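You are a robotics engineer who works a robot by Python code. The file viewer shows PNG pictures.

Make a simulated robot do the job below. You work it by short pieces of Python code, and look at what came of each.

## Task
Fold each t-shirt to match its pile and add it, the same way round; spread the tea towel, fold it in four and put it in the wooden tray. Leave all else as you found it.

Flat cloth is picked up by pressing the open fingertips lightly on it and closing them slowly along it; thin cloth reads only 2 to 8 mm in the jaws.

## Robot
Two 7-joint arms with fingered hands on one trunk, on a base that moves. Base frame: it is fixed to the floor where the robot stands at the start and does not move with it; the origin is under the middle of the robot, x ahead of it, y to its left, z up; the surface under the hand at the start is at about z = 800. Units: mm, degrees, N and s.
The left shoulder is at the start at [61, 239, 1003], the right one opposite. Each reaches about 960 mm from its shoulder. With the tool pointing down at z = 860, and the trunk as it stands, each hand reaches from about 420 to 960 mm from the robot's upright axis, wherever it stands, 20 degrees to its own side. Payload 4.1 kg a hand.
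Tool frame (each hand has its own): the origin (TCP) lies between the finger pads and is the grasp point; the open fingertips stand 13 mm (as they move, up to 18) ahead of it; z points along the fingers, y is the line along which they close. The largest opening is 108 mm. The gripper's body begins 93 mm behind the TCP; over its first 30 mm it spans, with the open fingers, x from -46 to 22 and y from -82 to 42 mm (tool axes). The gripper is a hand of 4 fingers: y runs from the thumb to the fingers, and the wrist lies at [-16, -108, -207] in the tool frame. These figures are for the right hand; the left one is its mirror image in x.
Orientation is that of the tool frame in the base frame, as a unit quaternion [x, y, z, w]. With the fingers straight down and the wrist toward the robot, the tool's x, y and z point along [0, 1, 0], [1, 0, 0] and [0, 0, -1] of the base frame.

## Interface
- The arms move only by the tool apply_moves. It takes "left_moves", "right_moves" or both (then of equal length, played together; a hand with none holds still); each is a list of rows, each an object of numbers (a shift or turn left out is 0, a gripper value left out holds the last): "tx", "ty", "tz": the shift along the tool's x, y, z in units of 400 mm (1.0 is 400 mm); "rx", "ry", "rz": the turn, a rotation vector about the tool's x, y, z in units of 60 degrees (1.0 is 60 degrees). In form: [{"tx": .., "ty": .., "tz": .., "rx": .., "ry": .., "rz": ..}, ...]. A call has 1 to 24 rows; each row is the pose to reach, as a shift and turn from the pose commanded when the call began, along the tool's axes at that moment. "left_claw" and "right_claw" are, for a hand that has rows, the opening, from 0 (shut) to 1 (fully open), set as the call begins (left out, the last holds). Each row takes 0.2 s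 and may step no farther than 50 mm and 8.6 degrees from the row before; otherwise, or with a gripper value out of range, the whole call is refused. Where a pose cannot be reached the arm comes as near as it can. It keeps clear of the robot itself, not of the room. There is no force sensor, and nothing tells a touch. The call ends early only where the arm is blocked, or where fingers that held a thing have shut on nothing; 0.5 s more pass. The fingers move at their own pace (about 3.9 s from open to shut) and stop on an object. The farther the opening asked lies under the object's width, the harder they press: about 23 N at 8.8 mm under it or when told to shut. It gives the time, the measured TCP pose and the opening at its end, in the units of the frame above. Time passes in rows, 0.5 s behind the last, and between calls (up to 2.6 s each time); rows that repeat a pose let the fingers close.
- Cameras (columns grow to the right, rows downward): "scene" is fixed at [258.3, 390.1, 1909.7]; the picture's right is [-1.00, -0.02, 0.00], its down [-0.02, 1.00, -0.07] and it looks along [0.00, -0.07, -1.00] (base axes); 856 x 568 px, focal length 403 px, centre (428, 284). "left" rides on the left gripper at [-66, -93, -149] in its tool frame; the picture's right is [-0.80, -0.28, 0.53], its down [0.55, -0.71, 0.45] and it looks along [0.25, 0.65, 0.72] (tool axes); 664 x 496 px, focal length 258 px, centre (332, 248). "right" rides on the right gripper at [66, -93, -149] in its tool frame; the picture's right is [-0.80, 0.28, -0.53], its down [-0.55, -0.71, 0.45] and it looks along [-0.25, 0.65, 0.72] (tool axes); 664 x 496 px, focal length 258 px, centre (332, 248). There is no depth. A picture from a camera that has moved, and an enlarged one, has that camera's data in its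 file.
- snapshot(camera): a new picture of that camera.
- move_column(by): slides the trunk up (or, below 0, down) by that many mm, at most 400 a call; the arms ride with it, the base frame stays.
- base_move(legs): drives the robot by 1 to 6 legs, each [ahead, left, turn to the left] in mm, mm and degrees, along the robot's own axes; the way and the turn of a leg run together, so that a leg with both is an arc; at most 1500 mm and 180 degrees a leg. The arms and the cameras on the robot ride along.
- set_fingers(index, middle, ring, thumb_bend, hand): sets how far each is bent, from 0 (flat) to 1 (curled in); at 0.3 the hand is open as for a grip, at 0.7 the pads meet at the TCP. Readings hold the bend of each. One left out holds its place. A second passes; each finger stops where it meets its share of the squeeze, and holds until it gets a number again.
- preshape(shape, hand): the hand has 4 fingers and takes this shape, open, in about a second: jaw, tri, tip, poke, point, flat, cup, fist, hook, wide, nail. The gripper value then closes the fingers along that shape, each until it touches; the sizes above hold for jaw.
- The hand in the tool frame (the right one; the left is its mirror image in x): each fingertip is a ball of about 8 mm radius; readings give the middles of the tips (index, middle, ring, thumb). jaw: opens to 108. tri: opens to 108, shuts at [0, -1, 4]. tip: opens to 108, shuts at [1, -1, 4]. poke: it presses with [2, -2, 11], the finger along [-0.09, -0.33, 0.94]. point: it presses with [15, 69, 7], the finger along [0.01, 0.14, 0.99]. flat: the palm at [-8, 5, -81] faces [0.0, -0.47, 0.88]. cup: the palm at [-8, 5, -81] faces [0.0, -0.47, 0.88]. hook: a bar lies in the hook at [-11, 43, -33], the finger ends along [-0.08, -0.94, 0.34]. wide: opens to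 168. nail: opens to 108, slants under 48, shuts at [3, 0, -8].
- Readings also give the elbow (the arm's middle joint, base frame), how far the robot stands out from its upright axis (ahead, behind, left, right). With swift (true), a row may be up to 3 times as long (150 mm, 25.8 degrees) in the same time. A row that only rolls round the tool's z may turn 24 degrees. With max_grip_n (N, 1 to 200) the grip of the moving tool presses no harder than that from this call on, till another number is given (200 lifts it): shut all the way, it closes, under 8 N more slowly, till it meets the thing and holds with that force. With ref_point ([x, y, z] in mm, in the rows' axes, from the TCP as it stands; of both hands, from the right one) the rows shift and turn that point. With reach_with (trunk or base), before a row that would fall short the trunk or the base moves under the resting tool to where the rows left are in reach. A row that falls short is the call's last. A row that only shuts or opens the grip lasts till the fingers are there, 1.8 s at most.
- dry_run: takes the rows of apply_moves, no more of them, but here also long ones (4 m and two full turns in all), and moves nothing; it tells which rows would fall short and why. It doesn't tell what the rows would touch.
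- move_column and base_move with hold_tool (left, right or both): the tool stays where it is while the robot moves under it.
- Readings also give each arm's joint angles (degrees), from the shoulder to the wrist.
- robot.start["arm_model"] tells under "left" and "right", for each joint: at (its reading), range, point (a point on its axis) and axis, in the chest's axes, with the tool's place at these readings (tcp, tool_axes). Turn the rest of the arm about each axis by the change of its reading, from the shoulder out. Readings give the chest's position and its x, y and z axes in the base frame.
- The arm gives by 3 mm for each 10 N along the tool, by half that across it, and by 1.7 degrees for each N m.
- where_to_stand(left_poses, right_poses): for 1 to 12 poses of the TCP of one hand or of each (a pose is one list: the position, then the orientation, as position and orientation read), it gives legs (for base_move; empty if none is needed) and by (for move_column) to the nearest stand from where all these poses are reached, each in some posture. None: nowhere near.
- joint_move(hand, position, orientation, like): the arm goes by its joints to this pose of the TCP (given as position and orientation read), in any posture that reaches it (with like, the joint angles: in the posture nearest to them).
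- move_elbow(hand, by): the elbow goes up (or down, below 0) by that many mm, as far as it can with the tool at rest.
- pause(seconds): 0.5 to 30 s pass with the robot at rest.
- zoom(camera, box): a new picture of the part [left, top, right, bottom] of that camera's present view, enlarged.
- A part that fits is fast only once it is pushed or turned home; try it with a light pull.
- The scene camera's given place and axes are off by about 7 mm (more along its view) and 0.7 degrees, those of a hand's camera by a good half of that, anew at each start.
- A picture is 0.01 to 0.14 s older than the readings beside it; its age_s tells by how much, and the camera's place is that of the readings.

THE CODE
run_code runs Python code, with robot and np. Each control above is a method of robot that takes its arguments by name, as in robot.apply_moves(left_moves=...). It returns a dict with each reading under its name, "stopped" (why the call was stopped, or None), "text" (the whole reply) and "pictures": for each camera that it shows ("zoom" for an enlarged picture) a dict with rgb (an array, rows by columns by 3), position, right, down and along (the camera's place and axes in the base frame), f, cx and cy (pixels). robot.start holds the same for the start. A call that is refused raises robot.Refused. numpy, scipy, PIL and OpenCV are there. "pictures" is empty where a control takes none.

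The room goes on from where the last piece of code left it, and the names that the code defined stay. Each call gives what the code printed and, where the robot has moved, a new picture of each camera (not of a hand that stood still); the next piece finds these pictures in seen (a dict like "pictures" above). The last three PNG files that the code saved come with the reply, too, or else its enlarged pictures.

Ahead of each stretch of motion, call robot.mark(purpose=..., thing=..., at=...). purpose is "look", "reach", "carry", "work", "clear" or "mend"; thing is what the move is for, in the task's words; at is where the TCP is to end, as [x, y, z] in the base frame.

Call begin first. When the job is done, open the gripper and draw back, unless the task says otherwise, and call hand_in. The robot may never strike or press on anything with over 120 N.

Request:
begin()

```text
The code runs in /workdir/runs/start0.
time: 0.0
left_position: [386.3, 508.5, 991.8]
left_orientation: [0.707, 0.707, 0.0, 0.001]
left_gripper_width: 107.6
left_shape: jaw
left_bend: [0.3, 0.3, 0.3, 0.3]
left_fingertips: [[-8.9, 61.1, 5.2], [10.0, 62.0, 4.1], [28.3, 63.1, 0.3], [6.5, -60.5, 1.9]]
left_joint angles: [-24.4, 83.1, 64.3, 133.4, 94.4, -91.8, 32.9]
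left_elbow: [20.0, 620.0, 991.0]
right_position: [562.3, 9.9, 988.3]
right_orientation: [0.707, 0.707, -0.001, -0.001]
right_gripper_width: 107.9
right_shape: jaw
right_bend: [0.3, 0.3, 0.3, 0.3]
right_fingertips: [[8.7, 60.7, 3.7], [-9.7, 63.4, 3.4], [-27.6, 62.3, -0.1], [-6.8, -61.1, 2.2]]
right_joint angles: [103.3, 43.0, -63.9, 100.5, -104.9, 94.8, -101.9]
right_elbow: [435.0, -338.0, 1160.0]
trunk travel left (down, up): [-508.0, 432.0]
robot x, y, heading: [0.5, -2.2, -0.0]
stands out: [640.0, 290.0, 690.0, 400.0]
chest position: [2.9, 1.9, 1000.9]
chest axes: [[1.0, 0.0, -0.0029], [0.0, 1.0, -0.0019], [0.0029, 0.0019, 1.0]]
at 0 s; pictures: scene, right, left
```

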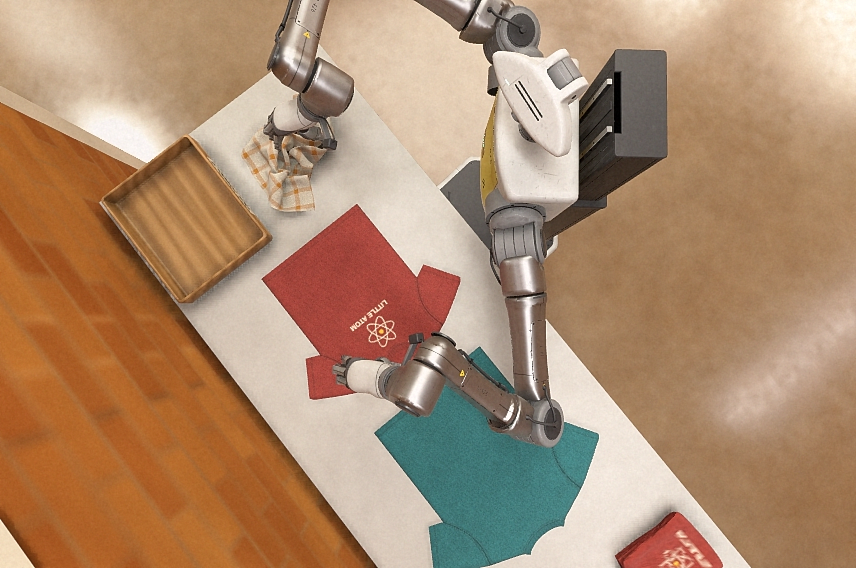

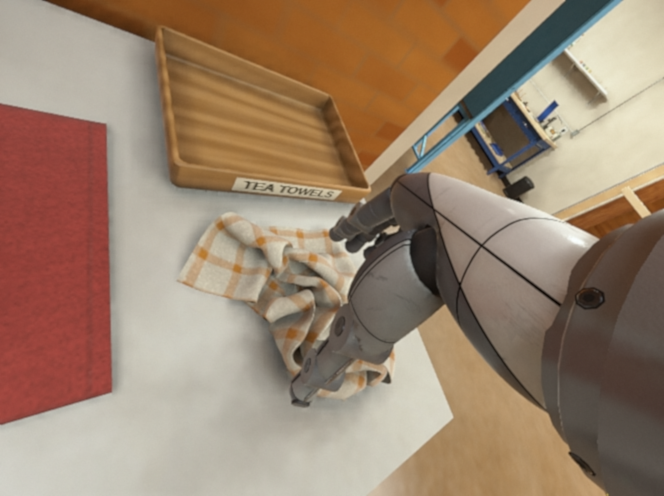

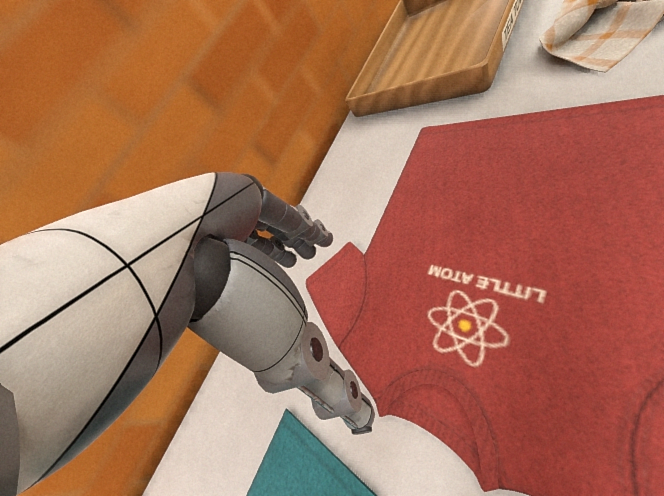

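```python
import json, os
from PIL import Image
print(robot.start.keys())
for k,v in robot.start.items():
    if k not in ('pictures','text'): print(k, v)
for c,p in robot.start['pictures'].items():
    print(c,{k:(v if k!='rgb' else v.shape) for k,v in p.items()})
r=robot.zoom(camera='scene',box=[570,440,770,568])
Image.fromarray(r['pictures']['zoom']['rgb']).save('z1.png')
r=robot.zoom(camera='scene',box=[80,80,380,320])
Image.fromarray(r['pictures']['zoom']['rgb']).save('z2.png')
r=robot.zoom(camera='scene',box=[240,180,660,568])
Image.fromarray(r['pictures']['zoom']['rgb']).save('z3.png')
print({k:(v if k!='rgb' else v.shape) for k,v in r['pictures']['zoom'].items()})
```

```text
dict_keys(['stopped', 'text', 'time', 'left_position', 'left_orientation', 'left_gripper_width', 'left_shape', 'left_bend', 'left_fingertips', 'left_joint angles', 'left_elbow', 'right_position', 'right_orientation', 'right_gripper_width', 'right_shape', 'right_bend', 'right_fingertips', 'right_joint angles', 'right_elbow', 'trunk travel left (down, up)', 'robot x, y, heading', 'stands out', 'chest position', 'chest axes', 'pictures', 'arm_model'])
stopped None
time 0.0
left_position [386.3, 508.5, 991.8]
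left_orientation [0.707, 0.707, 0.0, 0.001]
left_gripper_width 107.6
left_shape jaw
left_bend [0.3, 0.3, 0.3, 0.3]
left_fingertips [[-8.9, 61.1, 5.2], [10.0, 62.0, 4.1], [28.3, 63.1, 0.3], [6.5, -60.5, 1.9]]
left_joint angles [-24.4, 83.1, 64.3, 133.4, 94.4, -91.8, 32.9]
left_elbow [20.0, 620.0, 991.0]
right_position [562.3, 9.9, 988.3]
right_orientation [0.707, 0.707, -0.001, -0.001]
right_gripper_width 107.9
right_shape jaw
right_bend [0.3, 0.3, 0.3, 0.3]
right_fingertips [[8.7, 60.7, 3.7], [-9.7, 63.4, 3.4], [-27.6, 62.3, -0.1], [-6.8, -61.1, 2.2]]
right_joint angles [103.3, 43.0, -63.9, 100.5, -104.9, 94.8, -101.9]
right_elbow [435.0, -338.0, 1160.0]
trunk travel left (down, up) [-508.0, 432.0]
robot x, y, heading [0.5, -2.2, -0.0]
stands out [640.0, 290.0, 690.0, 400.0]
chest position [2.9, 1.9, 1000.9]
chest axes [[1.0, 0.0, -0.0029], [0.0, 1.0, -0.0019], [0.0029, 0.0019, 1.0]]
arm_model {'left': {'at': [-24.4, 83.1, 64.28, 133.42, 94.36, -91.79, 32.86], 'range': [[-66.0, 170.0], [-23.0, 147.0], [-147.0, 147.0], [2.0, 144.0], [-164.0, 164.0], [-115.0, 115.0], [-172.0, 172.0]], 'point': [[67.1, 163.8, 0.8], [58.1, 236.8, 2.8], [38.8, 349.6, -6.9], [16.8, 618.6, -8.7], [97.3, 587.7, 59.9], [270.9, 520.5, 201.3], [304.3, 520.6, 157.7]], 'axis': [[0.0009, -0.9548, -0.2973], [0.9118, 0.1228, -0.3919], [0.1684, -0.9821, 0.084], [0.6589, 0.0488, -0.7506], [-0.6483, 0.543, -0.5338], [-0.4305, -0.8396, -0.3312], [-0.6075, -0.0019, 0.7944]], 'slides': [False, False, False, False, False, False, False], 'tcp': [380.6, 504.8, -4.9], 'tool_axes': [[-0.0007, 1.0, 0.0019], [1.0, 0.0007, 0.0071], [0.0071, 0.0019, -1.0]]}, 'right': {'at': [103.34, 43.01, -63.86, 100.54, -104.89, 94.83, -101.91], 'range': [[-66.0, 170.0], [-23.0, 147.0], [-147.0, 147.0], [2.0, 144.0], [-164.0, 164.0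], [-115.0, 115.0], [-172.0, 172.0]], 'point': [[67.1, -167.5, 0.2], [88.2, -233.2, 25.7], [188.7, -274.1, 63.5], [432.0, -340.1, 159.8], [472.7, -242.9, 192.1], [447.4, -10.5, 197.2], [480.7, -10.4, 153.5]], 'axis': [[-0.0008, -0.9559, 0.2937], [0.2334, -0.2858, -0.9294], [0.875, -0.3553, 0.329], [-0.3964, -0.1354, 0.908], [0.1133, 0.9743, 0.1948], [-0.7786, 0.2089, -0.5918], [0.6055, 0.0023, -0.7958]], 'slides': [False, False, False, False, False, False, False], 'tcp': [556.6, 6.3, -9.1], 'tool_axes': [[0.0006, 1.0, 0.0033], [1.0, -0.0006, 0.0047], [0.0047, 0.0033, -1.0]]}}
scene {'position': array([ 258.3,  390.1, 1909.7]), 'right': array([-0.9997, -0.0235,  0.    ]), 'down': array([-0.0235,  0.997 , -0.0734]), 'along': array([ 0.0017, -0.0733, -0.9973]), 'f': 403.3, 'cx': 428.0, 'cy': 284.0, 'age_s': 0.118, 'rgb': (568, 856, 3)}
right {'position': array([ 469. ,   75. , 1138.2]), 'right': array([ 0.2814, -0.7985,  0.5323]), 'down': array([-0.7071, -0.5476, -0.4474]), 'along': array([ 0.6487, -0.2504, -0.7187]), 'f': 258.2, 'cx': 332.0, 'cy': 248.0, 'age_s': 0.038, 'rgb': (496, 664, 3)}
left {'position': array([ 292.9,  442.7, 1141.2]), 'right': array([-0.2827, -0.7983, -0.5318]), 'down': array([-0.7044,  0.5492, -0.4498]), 'along': array([ 0.6511,  0.2474, -0.7175]), 'f': 258.2, 'cx': 332.0, 'cy': 248.0, 'age_s': 0.04, 'rgb': (496, 664, 3)}
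{'position': array([ 258.3,  390.1, 1909.7]), 'right': array([-0.9997, -0.0235,  0.    ]), 'down': array([-0.0235,  0.997 , -0.0734]), 'along': array([ 0.0017, -0.0733, -0.9973]), 'f': 590.4, 'cx': 395.8, 'cy': 152.2, 'age_s': 0.118, 'rgb': (568, 856, 3)}
at 0 s; pictures: z1.png, z2.png, z3.png
```

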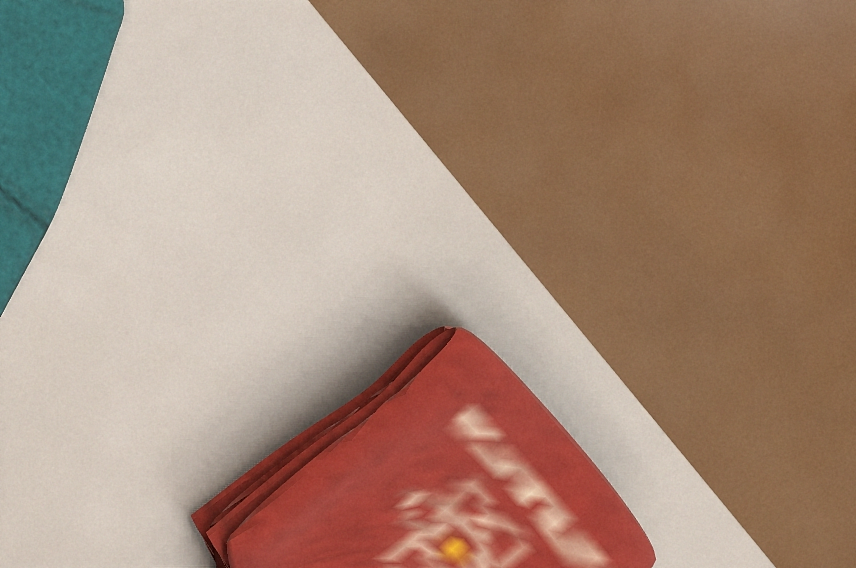

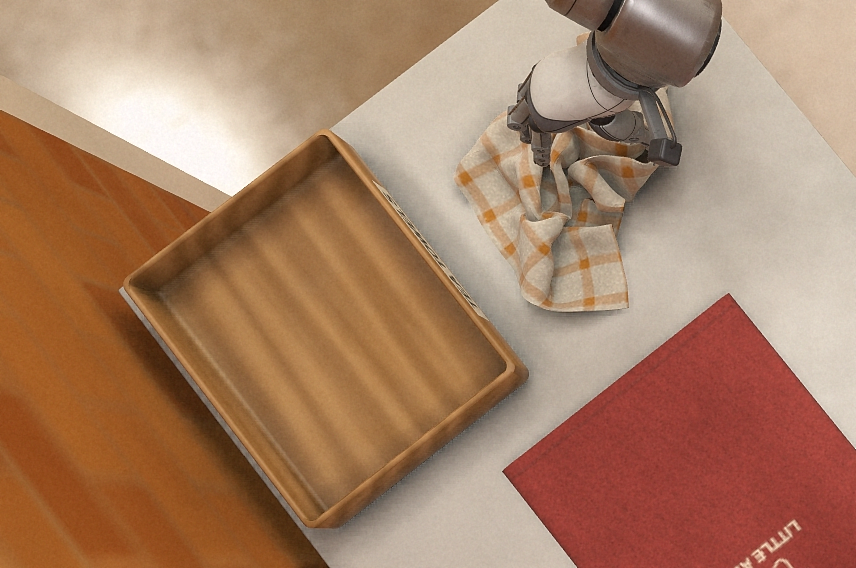

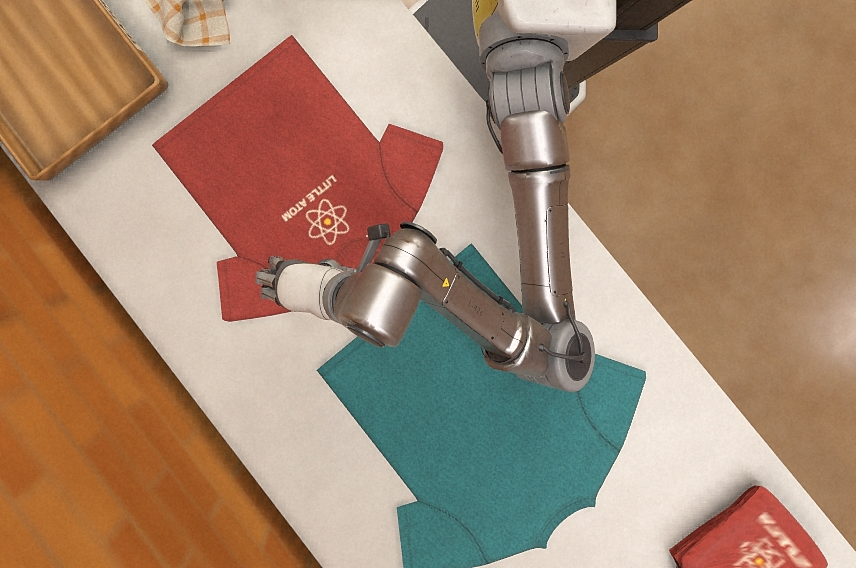

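```python
import cv2
from scipy.spatial.transform import Rotation as R, Slerp
def ray(p,u,v):
    d=np.array(p['along'])+np.array(p['right'])*(u-p['cx'])/p['f']+np.array(p['down'])*(v-p['cy'])/p['f']
    return d
def bp(p,u,v,z=800):
    d=ray(p,u,v); o=np.array(p['position']); return o+d*(z-o[2])/d[2]
def proj(p,X):
    X=np.asarray(X,float)-np.array(p['position'])
    a=X@np.array(p['along'])
    return np.stack([p['cx']+p['f']*(X@np.array(p['right']))/a, p['cy']+p['f']*(X@np.array(p['down']))/a],-1)
S=robot.start['pictures']['scene']
for n,(u,v) in dict(near1=(440,187),near2=(750,567),far1=(180,304),far2=(376,567),corner=(101,203),end=(270,72),pile=(675,511),pile2=(615,554)).items():
    print(n,bp(S,u,v).round())
a=bp(S,440,187);b=bp(S,750,567);print(np.degrees(np.arctan2(*(b-a)[[1,0]])))
a=bp(S,180,304);b=bp(S,376,567);print(np.degrees(np.arctan2(*(b-a)[[1,0]])))
print(robot.start['text'])
```

```text
near1 [233.  35. 800.]
near2 [-602. 1033.  800.]
far1 [940. 380. 800.]
far2 [ 379. 1056.  800.]
corner [1181.  103.  800.]
end [ 728. -291.  800.]
pile [-408.  896.  800.]
pile2 [-248. 1009.  800.]
129.90393217835384
129.6959948954526
time: 0.0
left_position: [386.3, 508.5, 991.8]
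left_orientation: [0.707, 0.707, 0.0, 0.001]
left_gripper_width: 107.6
left_shape: jaw
left_bend: [0.3, 0.3, 0.3, 0.3]
left_fingertips: [[-8.9, 61.1, 5.2], [10.0, 62.0, 4.1], [28.3, 63.1, 0.3], [6.5, -60.5, 1.9]]
left_joint angles: [-24.4, 83.1, 64.3, 133.4, 94.4, -91.8, 32.9]
left_elbow: [20.0, 620.0, 991.0]
right_position: [562.3, 9.9, 988.3]
right_orientation: [0.707, 0.707, -0.001, -0.001]
right_gripper_width: 107.9
right_shape: jaw
right_bend: [0.3, 0.3, 0.3, 0.3]
right_fingertips: [[8.7, 60.7, 3.7], [-9.7, 63.4, 3.4], [-27.6, 62.3, -0.1], [-6.8, -61.1, 2.2]]
right_joint angles: [103.3, 43.0, -63.9, 100.5, -104.9, 94.8, -101.9]
right_elbow: [435.0, -338.0, 1160.0]
trunk travel left (down, up): [-508.0, 432.0]
robot x, y, heading: [0.5, -2.2, -0.0]
stands out: [640.0, 290.0, 690.0, 400.0]
chest position: [2.9, 1.9, 1000.9]
chest axes: [[1.0, 0.0, -0.0029], [0.0, 1.0, -0.0019], [0.0029, 0.0019, 1.0]]
at 0 s; pictures: none, as the robot has not moved
```

```python
from PIL import ImageDraw
TH=np.radians(39.8)
A=np.array([np.cos(TH),np.sin(TH),0]); L=np.array([-np.sin(TH),np.cos(TH),0]); Z=np.array([0,0,1.])
MT=np.stack([A,L,Z],1)   # table->base
def T2B(p): return np.asarray(p,float)@MT.T
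def B2T(p): return np.asarray(p,float)@MT
def ortho(p,a0,a1,l0,l1,z=800,s=1.0,grid=100,name=None,marks=()):
    W=int((l1-l0)*s);H=int((a1-a0)*s)
    ll=l1-(np.arange(W)+.5)/s; aa=a1-(np.arange(H)+.5)/s
    LL,AA=np.meshgrid(ll,aa)
    P=T2B(np.stack([AA,LL,np.full_like(AA,z)],-1))
    uv=proj(p,P).astype(np.float32)
    dep=(P-np.array(p['position']))@np.array(p['along'])
    uv[dep<=1]=-10
    im=cv2.remap(p['rgb'],uv[...,0]-.5,uv[...,1]-.5,cv2.INTER_CUBIC)
    I=Image.fromarray(im); d=ImageDraw.Draw(I,'RGBA')
    if grid:
        for a in range(int(np.ceil(a0/grid)*grid),int(a1)+1,grid):
            y=(a1-a)*s; d.line([(0,y),(W,y)],fill=(0,0,255,70)); d.text((2,y+1),str(a),fill=(0,0,255,255))
        for l in range(int(np.ceil(l0/grid)*grid),int(l1)+1,grid):
            x=(l1-l)*s; d.line([(x,0),(x,H)],fill=(0,0,255,70)); d.text((x+2,2),str(l),fill=(0,0,255,255))
    for m in marks:
        x=(l1-m[1])*s;y=(a1-m[0])*s; d.ellipse([x-3,y-3,x+3,y+3],outline=(0,255,0,255))
    if name: I.save(name)
    return I
r=robot.zoom(camera='scene',box=[0,0,856,568])
ortho(S,100,1100,-800,1300,s=0.7,name='o1.png')
print(B2T([0,0,0]),B2T(robot.start['left_position']),B2T(robot.start['right_position']))
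```

```text
[0. 0. 0.] [622.28370735 143.39779484 991.8       ] [ 438.34291134 -352.32767714  988.3       ]
at 0 s; pictures: o1.png
```

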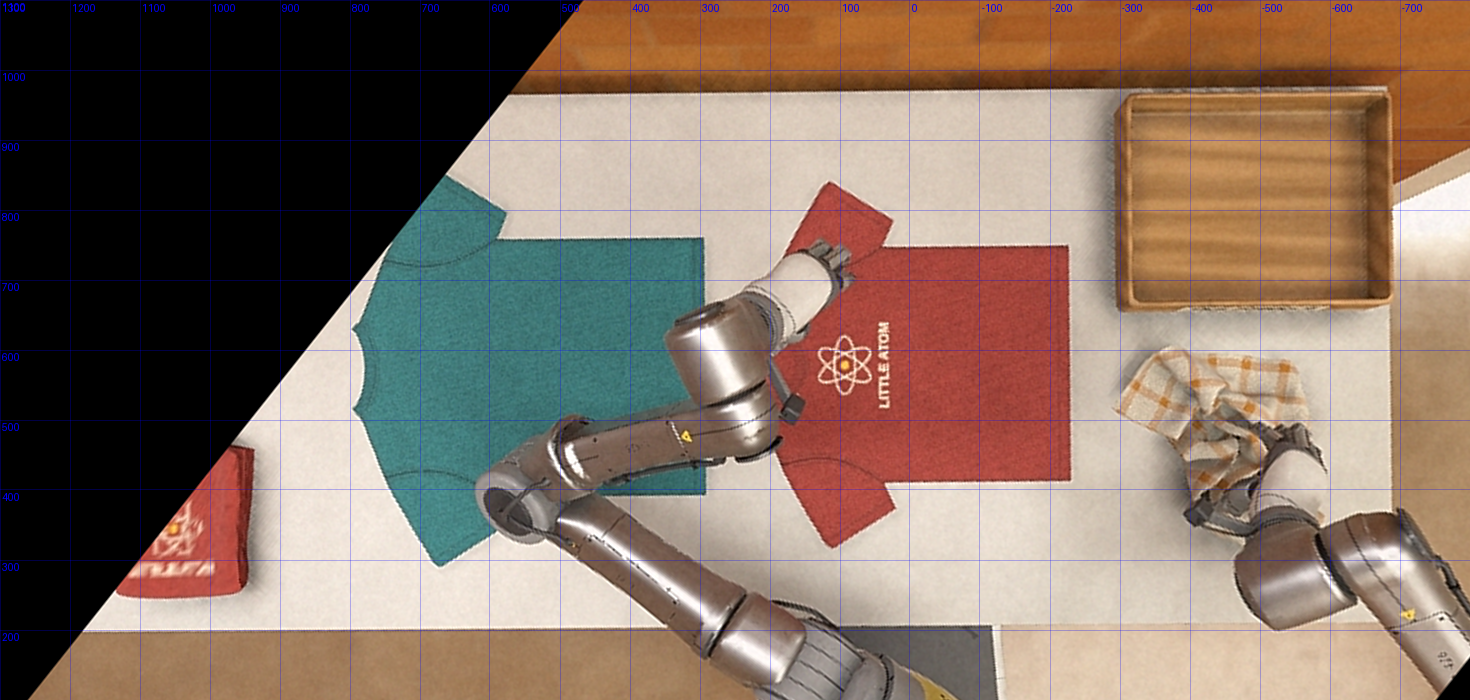

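```python
lib = r'''
import numpy as np, cv2
from scipy.spatial.transform import Rotation as R, Slerp
from scipy.interpolate import CubicSpline, PchipInterpolator
from scipy.optimize import least_squares
AM=robot.start['arm_model']
def fk(h,q,allp=False):
    m=AM[h]; Rt=np.eye(3); t=np.zeros(3); pts=[]
    for i in range(7):
        ax=np.array(m['axis'][i]); ax=ax/np.linalg.norm(ax); p=np.array(m['point'][i])
        pts.append(Rt@p+t)
        Ri=R.from_rotvec(ax*np.radians(q[i]-m['at'][i])).as_matrix()
        t=Rt@(p-Ri@p)+t; Rt=Rt@Ri
    P=Rt@np.array(m['tcp'])+t; O=Rt@np.array(m['tool_axes']).T
    return (P,O,np.array(pts)) if allp else (P,O)
def ik(h,P,O,q0,w=0.02):
    rg=np.array(AM[h]['range']); q0=np.clip(np.array(q0,float),rg[:,0]+.5,rg[:,1]-.5)
    def f(q):
        p,o=fk(h,q); return np.r_[p-P,300*R.from_matrix(O.T@o).as_rotvec(),w*(q-q0)]
    s=least_squares(f,q0,bounds=(rg[:,0],rg[:,1]),max_nfev=60)
    return s.x,np.linalg.norm(s.fun[:6])
R0=np.array([[0,1,0],[1,0,0],[0,0,-1.]]).T
def ori(yaw=0,pitch=0,roll=0):
    # table frame; yaw: turn to the left; pitch>0: fingers point to tool +y side; roll>0: fingers point to tool +x side
    return R.from_euler('z',yaw,degrees=True).as_matrix()@R0@R.from_euler('x',-pitch,degrees=True).as_matrix()@R.from_euler('y',roll,degrees=True).as_matrix()
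'''
open('lib0.py','w').write(lib); exec(lib)
for h in ('left','right'):
    P,O,pts=fk(h,AM[h]['at'],True); print(h,P,np.linalg.norm(pts[3]-pts[1]),np.linalg.norm(pts[5]-pts[3]),np.linalg.norm(P-pts[5]))
print(ori(0,20,0)[:,2], ori(0,0,20)[:,2])
# reach map (chest frame) for the left hand, tool down, various yaw and trunk heights
for dz in (0,150,300):
  for yaw in (0,-45,-90):
    out=[]
    for x in range(300,1001,100):
        q,e=ik('left',np.array([x,230,805-1001-dz]),ori(yaw),[20,60,50,110,90,-80,60])
        out.append('%4d'%e)
    print(dz,yaw,' '.join(out))
for (u,v) in [(440,187),(472,157),(478,157),(557,240),(547,257)]:
    print([bp(S,u,v,z).round() for z in (150,300)])
```

```text
left [380.6 504.8  -4.9] 384.1994013529954 343.9337436193198 234.09190502877289
right [556.6   6.3  -9.1] 384.198984902355 332.0724017439571 234.022584380226
[ 0.34202014  0.         -0.93969262] [ 0.          0.34202014 -0.93969262]
0 0  161  101   12    0    0    0    0   62
0 -45   90   59    0    0    0    0   18   98
0 -90   62    0    0    0    0    5   83  162
150 0   72    5    0    0    0    0    0   78
150 -45   80   11    0    0    0    0   32  113
150 -90   34    0    0    0    0   18   95  174
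300 0    0    0    0    0    0    0   35  119
300 -45    0    0    0    0    0    0   70  151
300 -90    0    0    0    0    0   54  129  206
[array([ 218., -174.,  150.]), array([ 222., -126.,  300.])]
[array([  78., -314.,  150.]), array([  93., -254.,  300.])]
[array([  51., -315.,  150.]), array([  69., -255.,  300.])]
[array([-303.,   53.,  150.]), array([-255.,   82.,  300.])]
[array([-259.,  129.,  150.]), array([-215.,  152.,  300.])]
at 0 s; pictures: none, as the robot has not moved
```

```python
def brief(r):
    print('t',r['time'],'stopped',r['stopped'],'base',r['robot x, y, heading'],'T',B2T([*r['robot x, y, heading'][:2],0]).round(1)[:2],'chest z',r['chest position'][2])
    for h in ('left','right'):
        print(' ',h,B2T(r[h+'_position']).round(1),'w',r[h+'_gripper_width'],'q',r[h+'_joint angles'],'elb',B2T(r[h+'_elbow']).round())
def arc_leg(dx,dy,th):
    t=np.radians(th)
    if abs(t)<1e-6: return [dx,dy,0]
    V=np.array([[np.sin(t),-(1-np.cos(t))],[1-np.cos(t),np.sin(t)]])/t
    v=np.linalg.solve(V,[dx,dy]); return [float(v[0]),float(v[1]),float(th)]
d=T2B([-60,80,0])
robot.mark(purpose='reach',thing='teal t-shirt',at=T2B([326,1038,1242]).tolist())
r=robot.move_column(by=250); brief(r)
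r=robot.base_move(legs=[arc_leg(d[0],d[1],39.8),[0,450,0]]); brief(r)
print(r['text'])
```

```text
t 3.6 stopped None base [0.5, -2.2, -0.0] T [-1. -2.] chest z 1250.2
  left [ 623.4  143.1 1241.2] w 107.6 q [-24.5, 83.2, 64.4, 133.3, 94.5, -91.8, 32.9] elb [ 412.  464. 1241.]
  right [ 438.7 -352.8 1237.7] w 107.9 q [103.4, 43.1, -63.9, 100.6, -104.7, 94.9, -101.9] elb [ 118. -538. 1410.]
t 8.6 stopped None base [-390.5, 365.4, 40.3] T [-66.1 530.7] chest z 1250.2
  left [ 315.  1039.1 1242.8] w 107.6 q [-24.4, 83.2, 64.5, 133.5, 94.6, -91.9, 33.0] elb [ -53. 1150. 1241.]
  right [ 495.7  542.3 1238.3] w 107.9 q [103.4, 43.1, -63.9, 100.6, -104.7, 94.8, -102.0] elb [ 371.  195. 1410.]
time: 8.6
left_position: [-423.1, 1000.0, 1242.8]
left_orientation: [0.42, 0.907, 0.0, 0.0]
left_gripper_width: 107.6
left_shape: jaw
left_bend: [0.3, 0.3, 0.3, 0.3]
left_fingertips: [[-8.9, 61.1, 5.2], [10.0, 62.0, 4.1], [28.3, 63.1, 0.3], [6.5, -60.5, 1.9]]
left_joint angles: [-24.4, 83.2, 64.5, 133.5, 94.6, -91.9, 33.0]
left_elbow: [-777.0, 850.0, 1241.0]
right_position: [33.7, 734.0, 1238.3]
right_orientation: [0.42, 0.907, -0.001, 0.0]
right_gripper_width: 107.9
right_shape: jaw
right_bend: [0.3, 0.3, 0.3, 0.3]
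right_fingertips: [[8.7, 60.7, 3.7], [-9.7, 63.4, 3.4], [-27.6, 62.3, -0.1], [-6.8, -61.1, 2.2]]
right_joint angles: [103.4, 43.1, -63.9, 100.6, -104.7, 94.8, -102.0]
right_elbow: [160.0, 387.0, 1410.0]
trunk travel left (down, up): [-757.0, 183.0]
robot x, y, heading: [-390.5, 365.4, 40.3]
stands out: [640.0, 290.0, 690.0, 400.0]
chest position: [-387.9, 366.8, 1250.2]
chest axes: [[0.7625, 0.647, -0.0029], [-0.647, 0.7625, -0.0004], [0.0019, 0.0022, 1.0]]
at 9 s; pictures: scene, right, left
```

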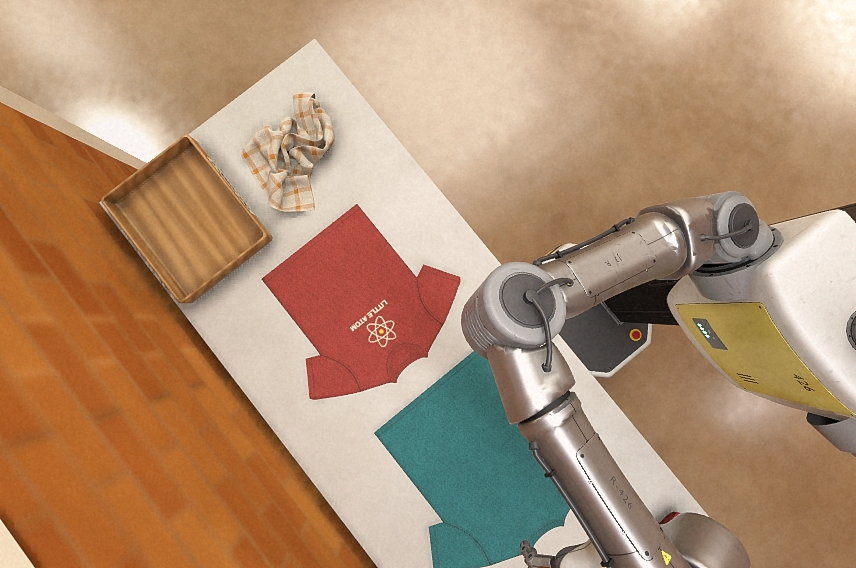

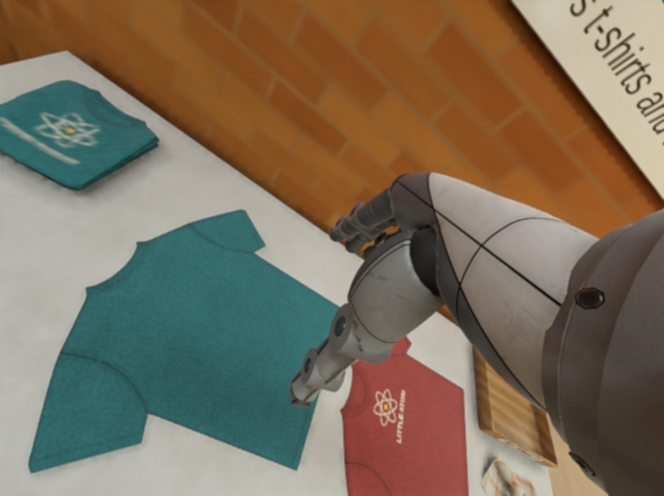

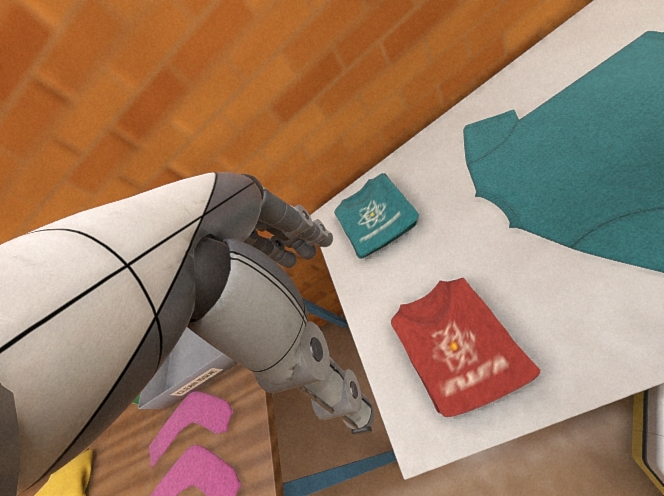

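```python
V1=dict(seen)
def zoom(cam,box,name=None):
    p=robot.zoom(camera=cam,box=[int(b) for b in box])['pictures']['zoom']
    if name: Image.fromarray(p['rgb']).save(name)
    return p
zl_teal=zoom('left',[310,160,444,260],'z1.png')
zl_red=zoom('left',[360,270,570,427],'z2.png')
zr_teal=zoom('right',[0,65,180,200],'z3.png')
```

```text
at 9 s; pictures: z1.png, z2.png, z3.png
```

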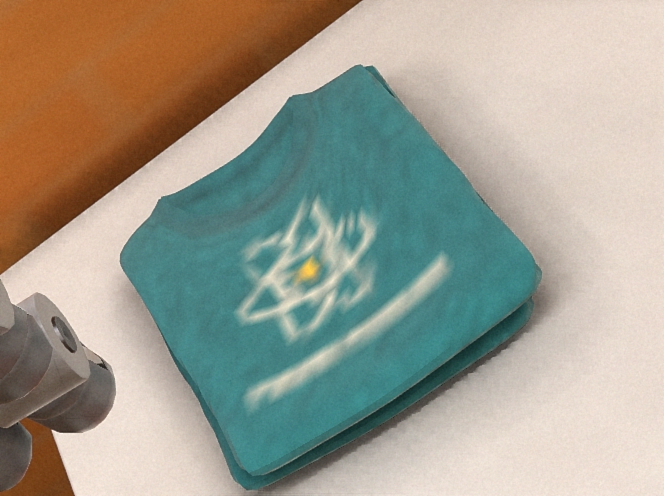

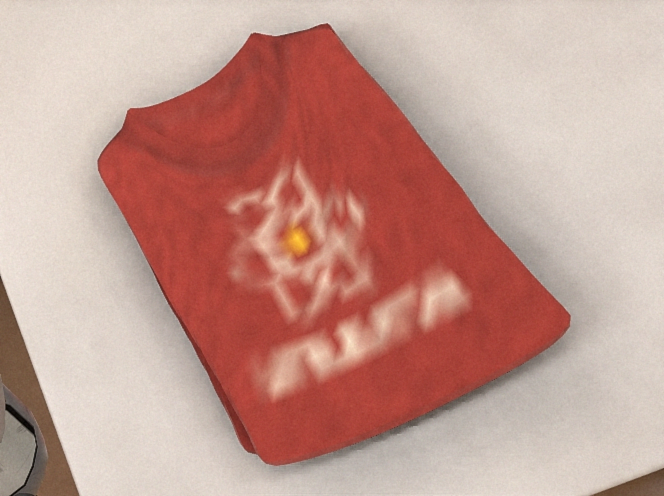

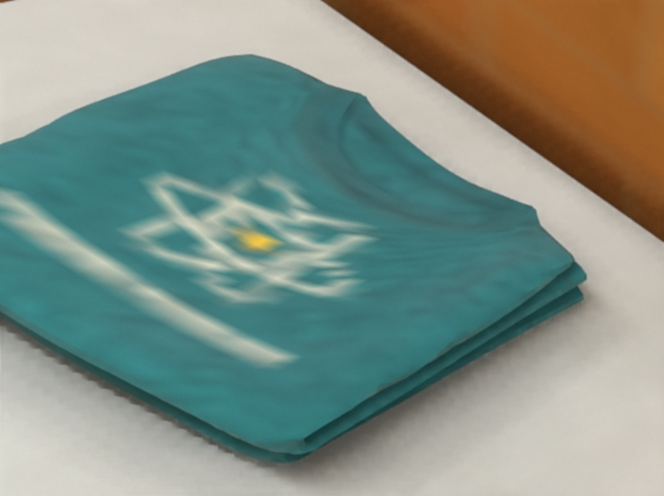

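```python
def tri(obs):
    M=np.zeros((3,3));b=np.zeros(3)
    for p,u,v in obs:
        d=ray(p,u,v);d/=np.linalg.norm(d);Pm=np.eye(3)-np.outer(d,d);M+=Pm;b+=Pm@np.array(p['position'])
    X=np.linalg.solve(M,b)
    res=[np.linalg.norm(np.cross(X-np.array(p['position']),ray(p,u,v)/np.linalg.norm(ray(p,u,v)))) for p,u,v in obs]
    return B2T(X).round(1),np.round(res,1)
print('teal dot',tri([(zl_teal,309,270),(zr_teal,256,240)]))
print('teal neck R',tri([(zl_teal,292,96),(zr_teal,536,207)]))
print('teal neck L',tri([(zl_teal,161,197),(zr_teal,361,93)]))
print('red dot',tri([(zl_red,297,241),(S,570+456/4.28,440+549/4.28)]))
print('teal shirt neck far',tri([(V1['left'],476,196),(V1['right'],138,243)]))
print('teal shirt neck near',tri([(V1['left'],511,227),(V1['right'],87,288)]))
print('teal hem far',tri([(V1['left'],648,31),(V1['scene'],374,433)]))
print('red shirt dot',tri([(V1['right'],385,408),(V1['scene'],381.5,331)]))
print('red shirt dot',tri([(robot.start['pictures']['left'],465,326),(V1['scene'],381.5,331)]))
ortho(V1['left'],180,980,500,1300,z=800,s=1.2,name='o1.png')
ortho(V1['right'],180,980,200,1300,z=800,s=1.2,name='o2.png')
zoom('right',[500,0,664,220],'z3.png');
```

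```text
teal dot (array([ 738.7, 1017. ,  851.2]), array([6.6, 6.6]))
teal neck R (array([874.9, 969.8, 847.8]), array([6.2, 6.2]))
teal neck L (array([ 868.4, 1073.8,  849.7]), array([6.2, 6.2]))
red dot (array([ 348.3, 1015.1,  849.7]), array([8.8, 8.8]))
teal shirt neck far (array([621.6, 788.4, 824.3]), array([7.1, 7.1]))
teal shirt neck near (array([509.9, 788.1, 823.8]), array([9.1, 9.1]))
teal hem far (array([750.8, 289.7, 819.4]), array([4.5, 4.5]))
red shirt dot (array([584.2,  92.8, 781.5]), array([5., 5.]))
red shirt dot (array([580.7,  92. , 776.5]), array([1., 1.]))
at 9 s; pictures: o1.png, o2.png, z3.png
```

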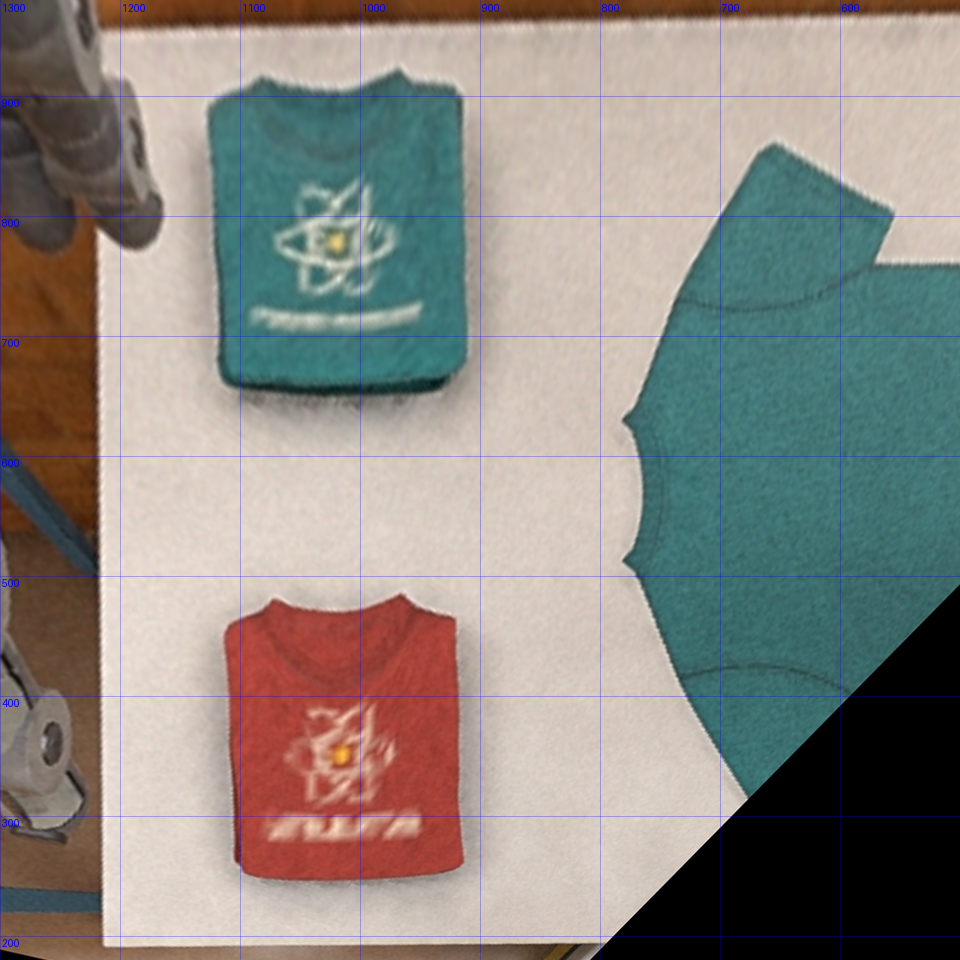

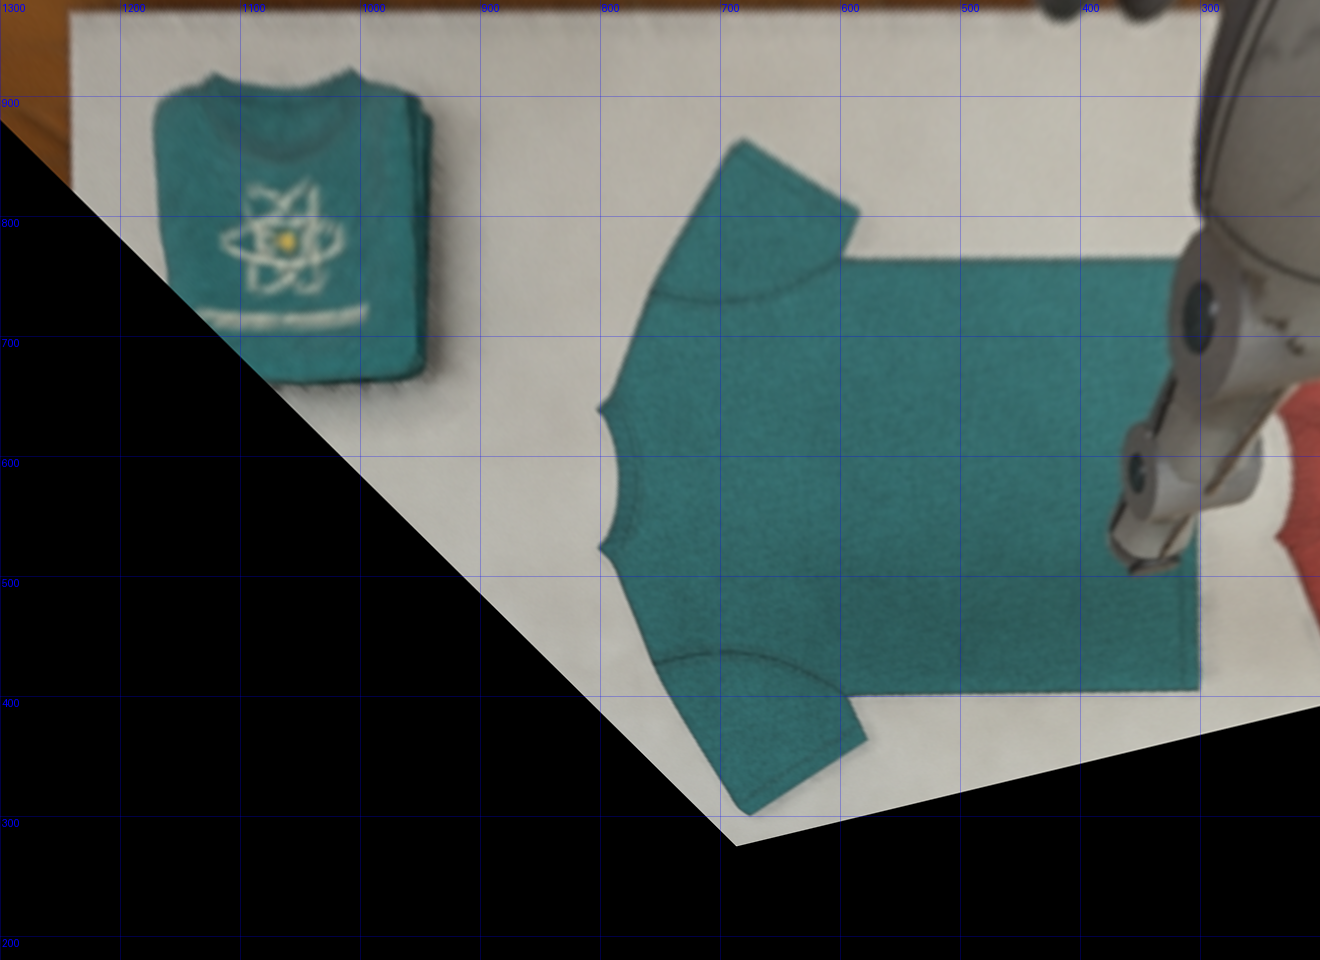

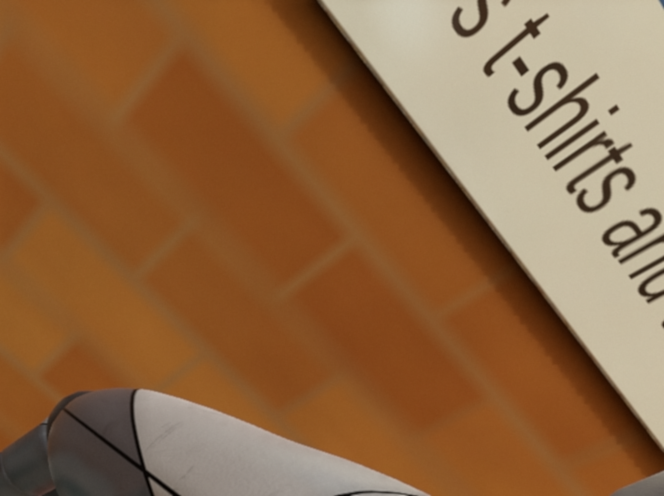

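```python
V0=robot.start['pictures']; RD0=robot.start; RD1=r
zs=zoom('scene',[230,190,620,450])
feat={ # scene pixels (approx)
'RHf':(262,279),'RHn':(357,204),'RAn':(418,277),'RSn1':(424,265),'RSn2':(460,277),'RNn':(427,357),'RNf':(394,382),'RSf2':(310,399),'RSf1':(306,358),'RAf':(320,355),'Rdot':(381.5,331),
'THf':(374,433),'THn':(479,347),'TAf':(443,522),'TSf1':(430,526),'TNn':(564,525),'TNf':(530,554),'TSn2':(599,434),'TC':(315,39)}
F3={k:bp(S,*v,800) for k,v in feat.items()}
for k,v in F3.items(): print(k,B2T(v).round()[:2],end='; ')
views={'s0':V0['scene'],'s1':V1['scene'],'l0':V0['left'],'r0':V0['right'],'l1':V1['left'],'r1':V1['right']}
def sheet(views,F3,name,rad=14,sc=3):
    rows=[]
    for vn,p in views.items():
        row=[]
        for k,X in F3.items():
            u,v=proj(p,X); ok=(X-p['position'])@p['along']>0 and 0<u<p['rgb'].shape[1] and 0<v<p['rgb'].shape[0]
            if ok:
                M=np.array([[sc,0,-(u-.5-rad)*sc],[0,sc,-(v-.5-rad)*sc]],np.float32)
                t=cv2.warpAffine(p['rgb'],M,(2*rad*sc,2*rad*sc),flags=cv2.INTER_CUBIC)
                cv2.circle(t,(rad*sc,rad*sc),2,(0,255,0),-1)
            else: t=np.zeros((2*rad*sc,2*rad*sc,3),np.uint8)
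            cv2.putText(t,vn+k,(1,10),0,.38,(255,255,0),1); row.append(t)
        rows.append(np.hstack(row))
    Image.fromarray(np.vstack(rows)).save(name)
sheet(views,F3,'sh.png')
```

```text
RHf [ 748. -225.]; RHn [ 413. -229.]; RAn [407.  38.]; RSn1 [373.  22.]; RSn2 [316. 110.]; RNn [523. 225.]; RNf [635. 222.]; RSf2 [841. 116.]; RSf1 [783.  22.]; RAf [748.  39.]; Rdot [577.  92.]; THf [761. 295.]; THn [396. 292.]; TAf [759. 589.]; TSf1 [792. 576.]; TNn [513. 794.]; TNf [630. 795.]; TSn2 [289. 672.]; TC [ 212. -688.];
at 9 s; pictures: sh.png
```

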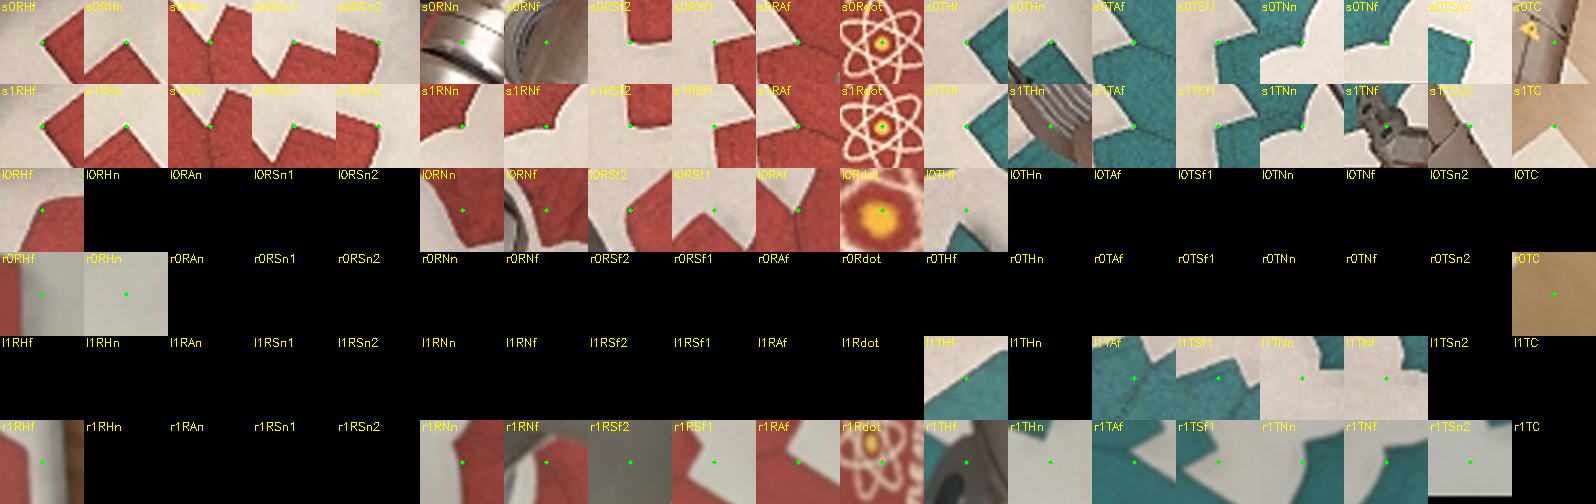

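```python
obs={'s0':{k:feat[k] for k in ['RHf','RHn','RAn','RSn1','RSn2','RSf2','RSf1','RAf','Rdot','THf','THn','TAf','TSf1','TNn','TNf','TSn2']},
's1':{k:feat[k] for k in ['RHf','RHn','RNn','RNf','TC','Rdot','THf']},
'l0':dict(RHf=(422,127),RSf1=(349,241),RSf2=(306,279),RAf=(365,255),RNf=(381,416),RNn=(483,491),Rdot=(465,326),THf=(287,408)),
'r0':dict(RHf=(106,123),RHn=(112,392),TC=(454,417)),
'l1':dict(THf=(648,31),TAf=(519,118),TSf1=(514,109),TSf2=(464,125),TNf=(476,196),TNn=(511,227)),
'r1':dict(RHf=(463,389),RSf1=(411,344),RAf=(406,353),Rdot=(385,408),RNn=(341,410),THn=(297,470),TAf=(257,252),TSf1=(266,246),TSf2=(245,209),TNf=(138,243),TNn=(87,288),TSn2=(30,472),TSn1=(141,443),TAn=(147,413))}
def subpix(p,uv,win=3):
    g=cv2.cvtColor(p['rgb'],cv2.COLOR_RGB2GRAY).astype(np.float32)
    c=np.array([[uv]],np.float32)-.5
    try: cv2.cornerSubPix(g,c,(win,win),(-1,-1),(3,30,.01))
    except Exception: return np.array(uv,float)
    o=c[0,0]+.5
    return o if np.linalg.norm(o-uv)<2 else np.array(uv,float)
obs2={vn:{k:(np.array(v,float) if k=='Rdot' else subpix(views[vn],v)) for k,v in o.items()} for vn,o in obs.items()}
def corr(p,c):
    Rc=np.stack([p['right'],p['down'],p['along']],1); U,_,Vt=np.linalg.svd(Rc); Rc=U@Vt
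    Rn=Rc@R.from_rotvec(np.radians(c[3:])).as_matrix(); q=dict(p)
    q['position']=np.array(p['position'])+Rc@c[:3]; q['right'],q['down'],q['along']=Rn.T; return q
names=sorted({k for o in obs.values() for k in o})
x0=[]
for k in names:
    vn=[v for v in obs if k in obs[v]][0]; x0+=list(bp(views[vn],*obs[vn][k])[:2])
def unpack(x): return {'s':x[:6],'l':x[6:12],'r':x[12:18]},x[18],x[19:22],dict(zip(names,x[22:].reshape(-1,2)))
def res(x):
    C,zt,od,P=unpack(x); out=[]
    for vn,o in obs2.items():
        p=corr(views[vn],C[vn[0]])
        if vn in('l1','r1'):
            Rz=R.from_euler('z',od[2],degrees=True).as_matrix(); c=np.array([-390,365,0.])
            p['position']=Rz@(p['position']-c)+c+[od[0],od[1],0]
            for k in('right','down','along'): p[k]=Rz@p[k]
        for k,uv in o.items(): out+=list((proj(p,[*P[k],zt+(0 if k=='TC' else 2)])-uv)/0.7)
    out+=list(C['s']/[5,5,9,.5,.5,.5])+list(C['l']/[3,3,4,.35,.35,.35])+list(C['r']/[3,3,4,.35,.35,.35])+[(zt-800)/8]+list(od/[2,2,.15])
    return np.array(out)
s=least_squares(res,np.r_[np.zeros(18),800,0,0,0,x0],loss='soft_l1')
CAL,zt,od,P=unpack(s.x); print({k:v.round(2) for k,v in CAL.items()},zt,od,np.sqrt(np.mean(res(s.x)**2)))
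print(np.sqrt(np.diag(np.linalg.inv(s.jac.T@s.jac)))[:22].round(2))
for k in names: print(k,B2T([*P[k],0]).round()[:2],end='; ')
print(res(s.x).round(1))
```

```text
{'s': array([-0.72,  0.61,  8.36, -0.37, -0.22, -0.32]), 'l': array([-0.37, -0.8 , 10.45, -0.23, -0.57, -0.02]), 'r': array([ 1.05,  1.01, -4.43, -0.22,  0.39, -0.59])} 802.7124206125116 [0.02593474 0.57379287 0.02025997] 0.6789959122359628
[4.25 3.63 4.01 0.17 0.24 0.2  2.4  2.47 5.13 0.27 0.24 0.15 2.53 2.53
 4.68 0.24 0.23 0.21 4.77 1.88 1.98 0.12]
RAf [753.  45.]; RAn [418.  40.]; RHf [ 755. -218.]; RHn [ 423. -222.]; RNf [636. 230.]; RNn [530. 229.]; RSf1 [792.  29.]; RSf2 [845. 119.]; RSn1 [382.  24.]; RSn2 [326. 113.]; Rdot [584.  97.]; TAf [763. 590.]; TAn [395. 586.]; TC [ 228. -678.]; THf [764. 297.]; THn [401. 292.]; TNf [632. 796.]; TNn [518. 793.]; TSf1 [799. 576.]; TSf2 [861. 675.]; TSn1 [360. 569.]; TSn2 [296. 668.]; [ 0.3 -0.2  0.  -0.1  0.  -0.   0.  -0.  -0.  -0.  -0.6 -0.8 -0.7  0.2
  0.   0.2  0.1  0.4  0.2 -0.4 -0.3  0.2 -0.5  0.4 -0.4  0.1  0.6 -0.7
  0.1  0.1 -0.2 -0.3  0.3 -0.2  0.  -0.1 -0.2 -0.1  3.6  1.  -0.3  0.2
  0.1  0.4  0.2 -0.5 -0.6 -0.   0.1  0.2 -0.2  0.6  0.   0.   0.2 -0.5
 -0.1  0.1  0.6 -0.1 -0.4 -0.1  0.1  0.1 -0.  -0.   0.1  0.1 -0.2  0.1
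 -0.  -1.2  0.2  0.6  1.1  0.6  0.4 -0.4 -1.5  0.1  0.1 -0.1 -0.2  0.4
  0.3  0.1  0.7 -0.8  0.1  0.1 -0.1  0.2 -3.2  0.7  0.   0.1  0.2 -1.6
 -0.2 -0.3  0.4  0.4 -0.1 -0.1 -0.   0.   0.   0.  -0.1  0.1  0.9 -0.7
 -0.4 -0.6 -0.1 -0.3  2.6 -0.7 -1.6 -0.1  0.3  0.3 -1.1 -0.6  1.1 -1.7
  0.3  0.   0.3  0.1]
at 9 s; pictures: none, as the robot has not moved
```

```python
def cc(p,cam): return corr(p,CAL[cam[0]])
zl=cc(zl_teal,'l');zr=cc(zr_teal,'r');zlr=cc(zl_red,'l');Sc=cc(S,'s')
print('teal dot',tri([(zl,309,270),(zr,256,240)]))
print('teal neck R',tri([(zl,292,96),(zr,536,207)]))
print('teal neck L',tri([(zl,161,197),(zr,361,93)]))
print('teal sh R',tri([(zl,362,66),(zr,575,258)]))
print('red dot',tri([(zlr,297,241),(Sc,570+456/4.28,440+549/4.28)]))
print('red near R corner',tri([(zlr,570,318),(Sc,570+456/4.28,440+328/4.28)]))
a=ortho(zl,620,940,880,1180,z=830,s=2.5,grid=50);b=ortho(zlr,210,530,880,1180,z=830,s=2.5,grid=50)
Image.fromarray(np.hstack([np.array(a),np.array(b)])).save('o1.png')
ortho(cc(V1['right'],'r'),250,900,250,850,z=803,s=1.5,grid=50,name='o2.png');
```

```text
teal dot (array([ 749.3, 1026.2,  834.7]), array([0.3, 0.3]))
teal neck R (array([892.7, 979.9, 827.7]), array([0.6, 0.6]))
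teal neck L (array([ 883. , 1085.4,  831.9]), array([0.3, 0.3]))
teal sh R (array([868.6, 935. , 835.1]), array([1.4, 1.4]))
red dot (array([ 353.8, 1021.6,  840.5]), array([5.1, 5.1]))
red near R corner (array([271.7, 927.4, 840.6]), array([5.5, 5.5]))
at 9 s; pictures: o1.png, o2.png
```

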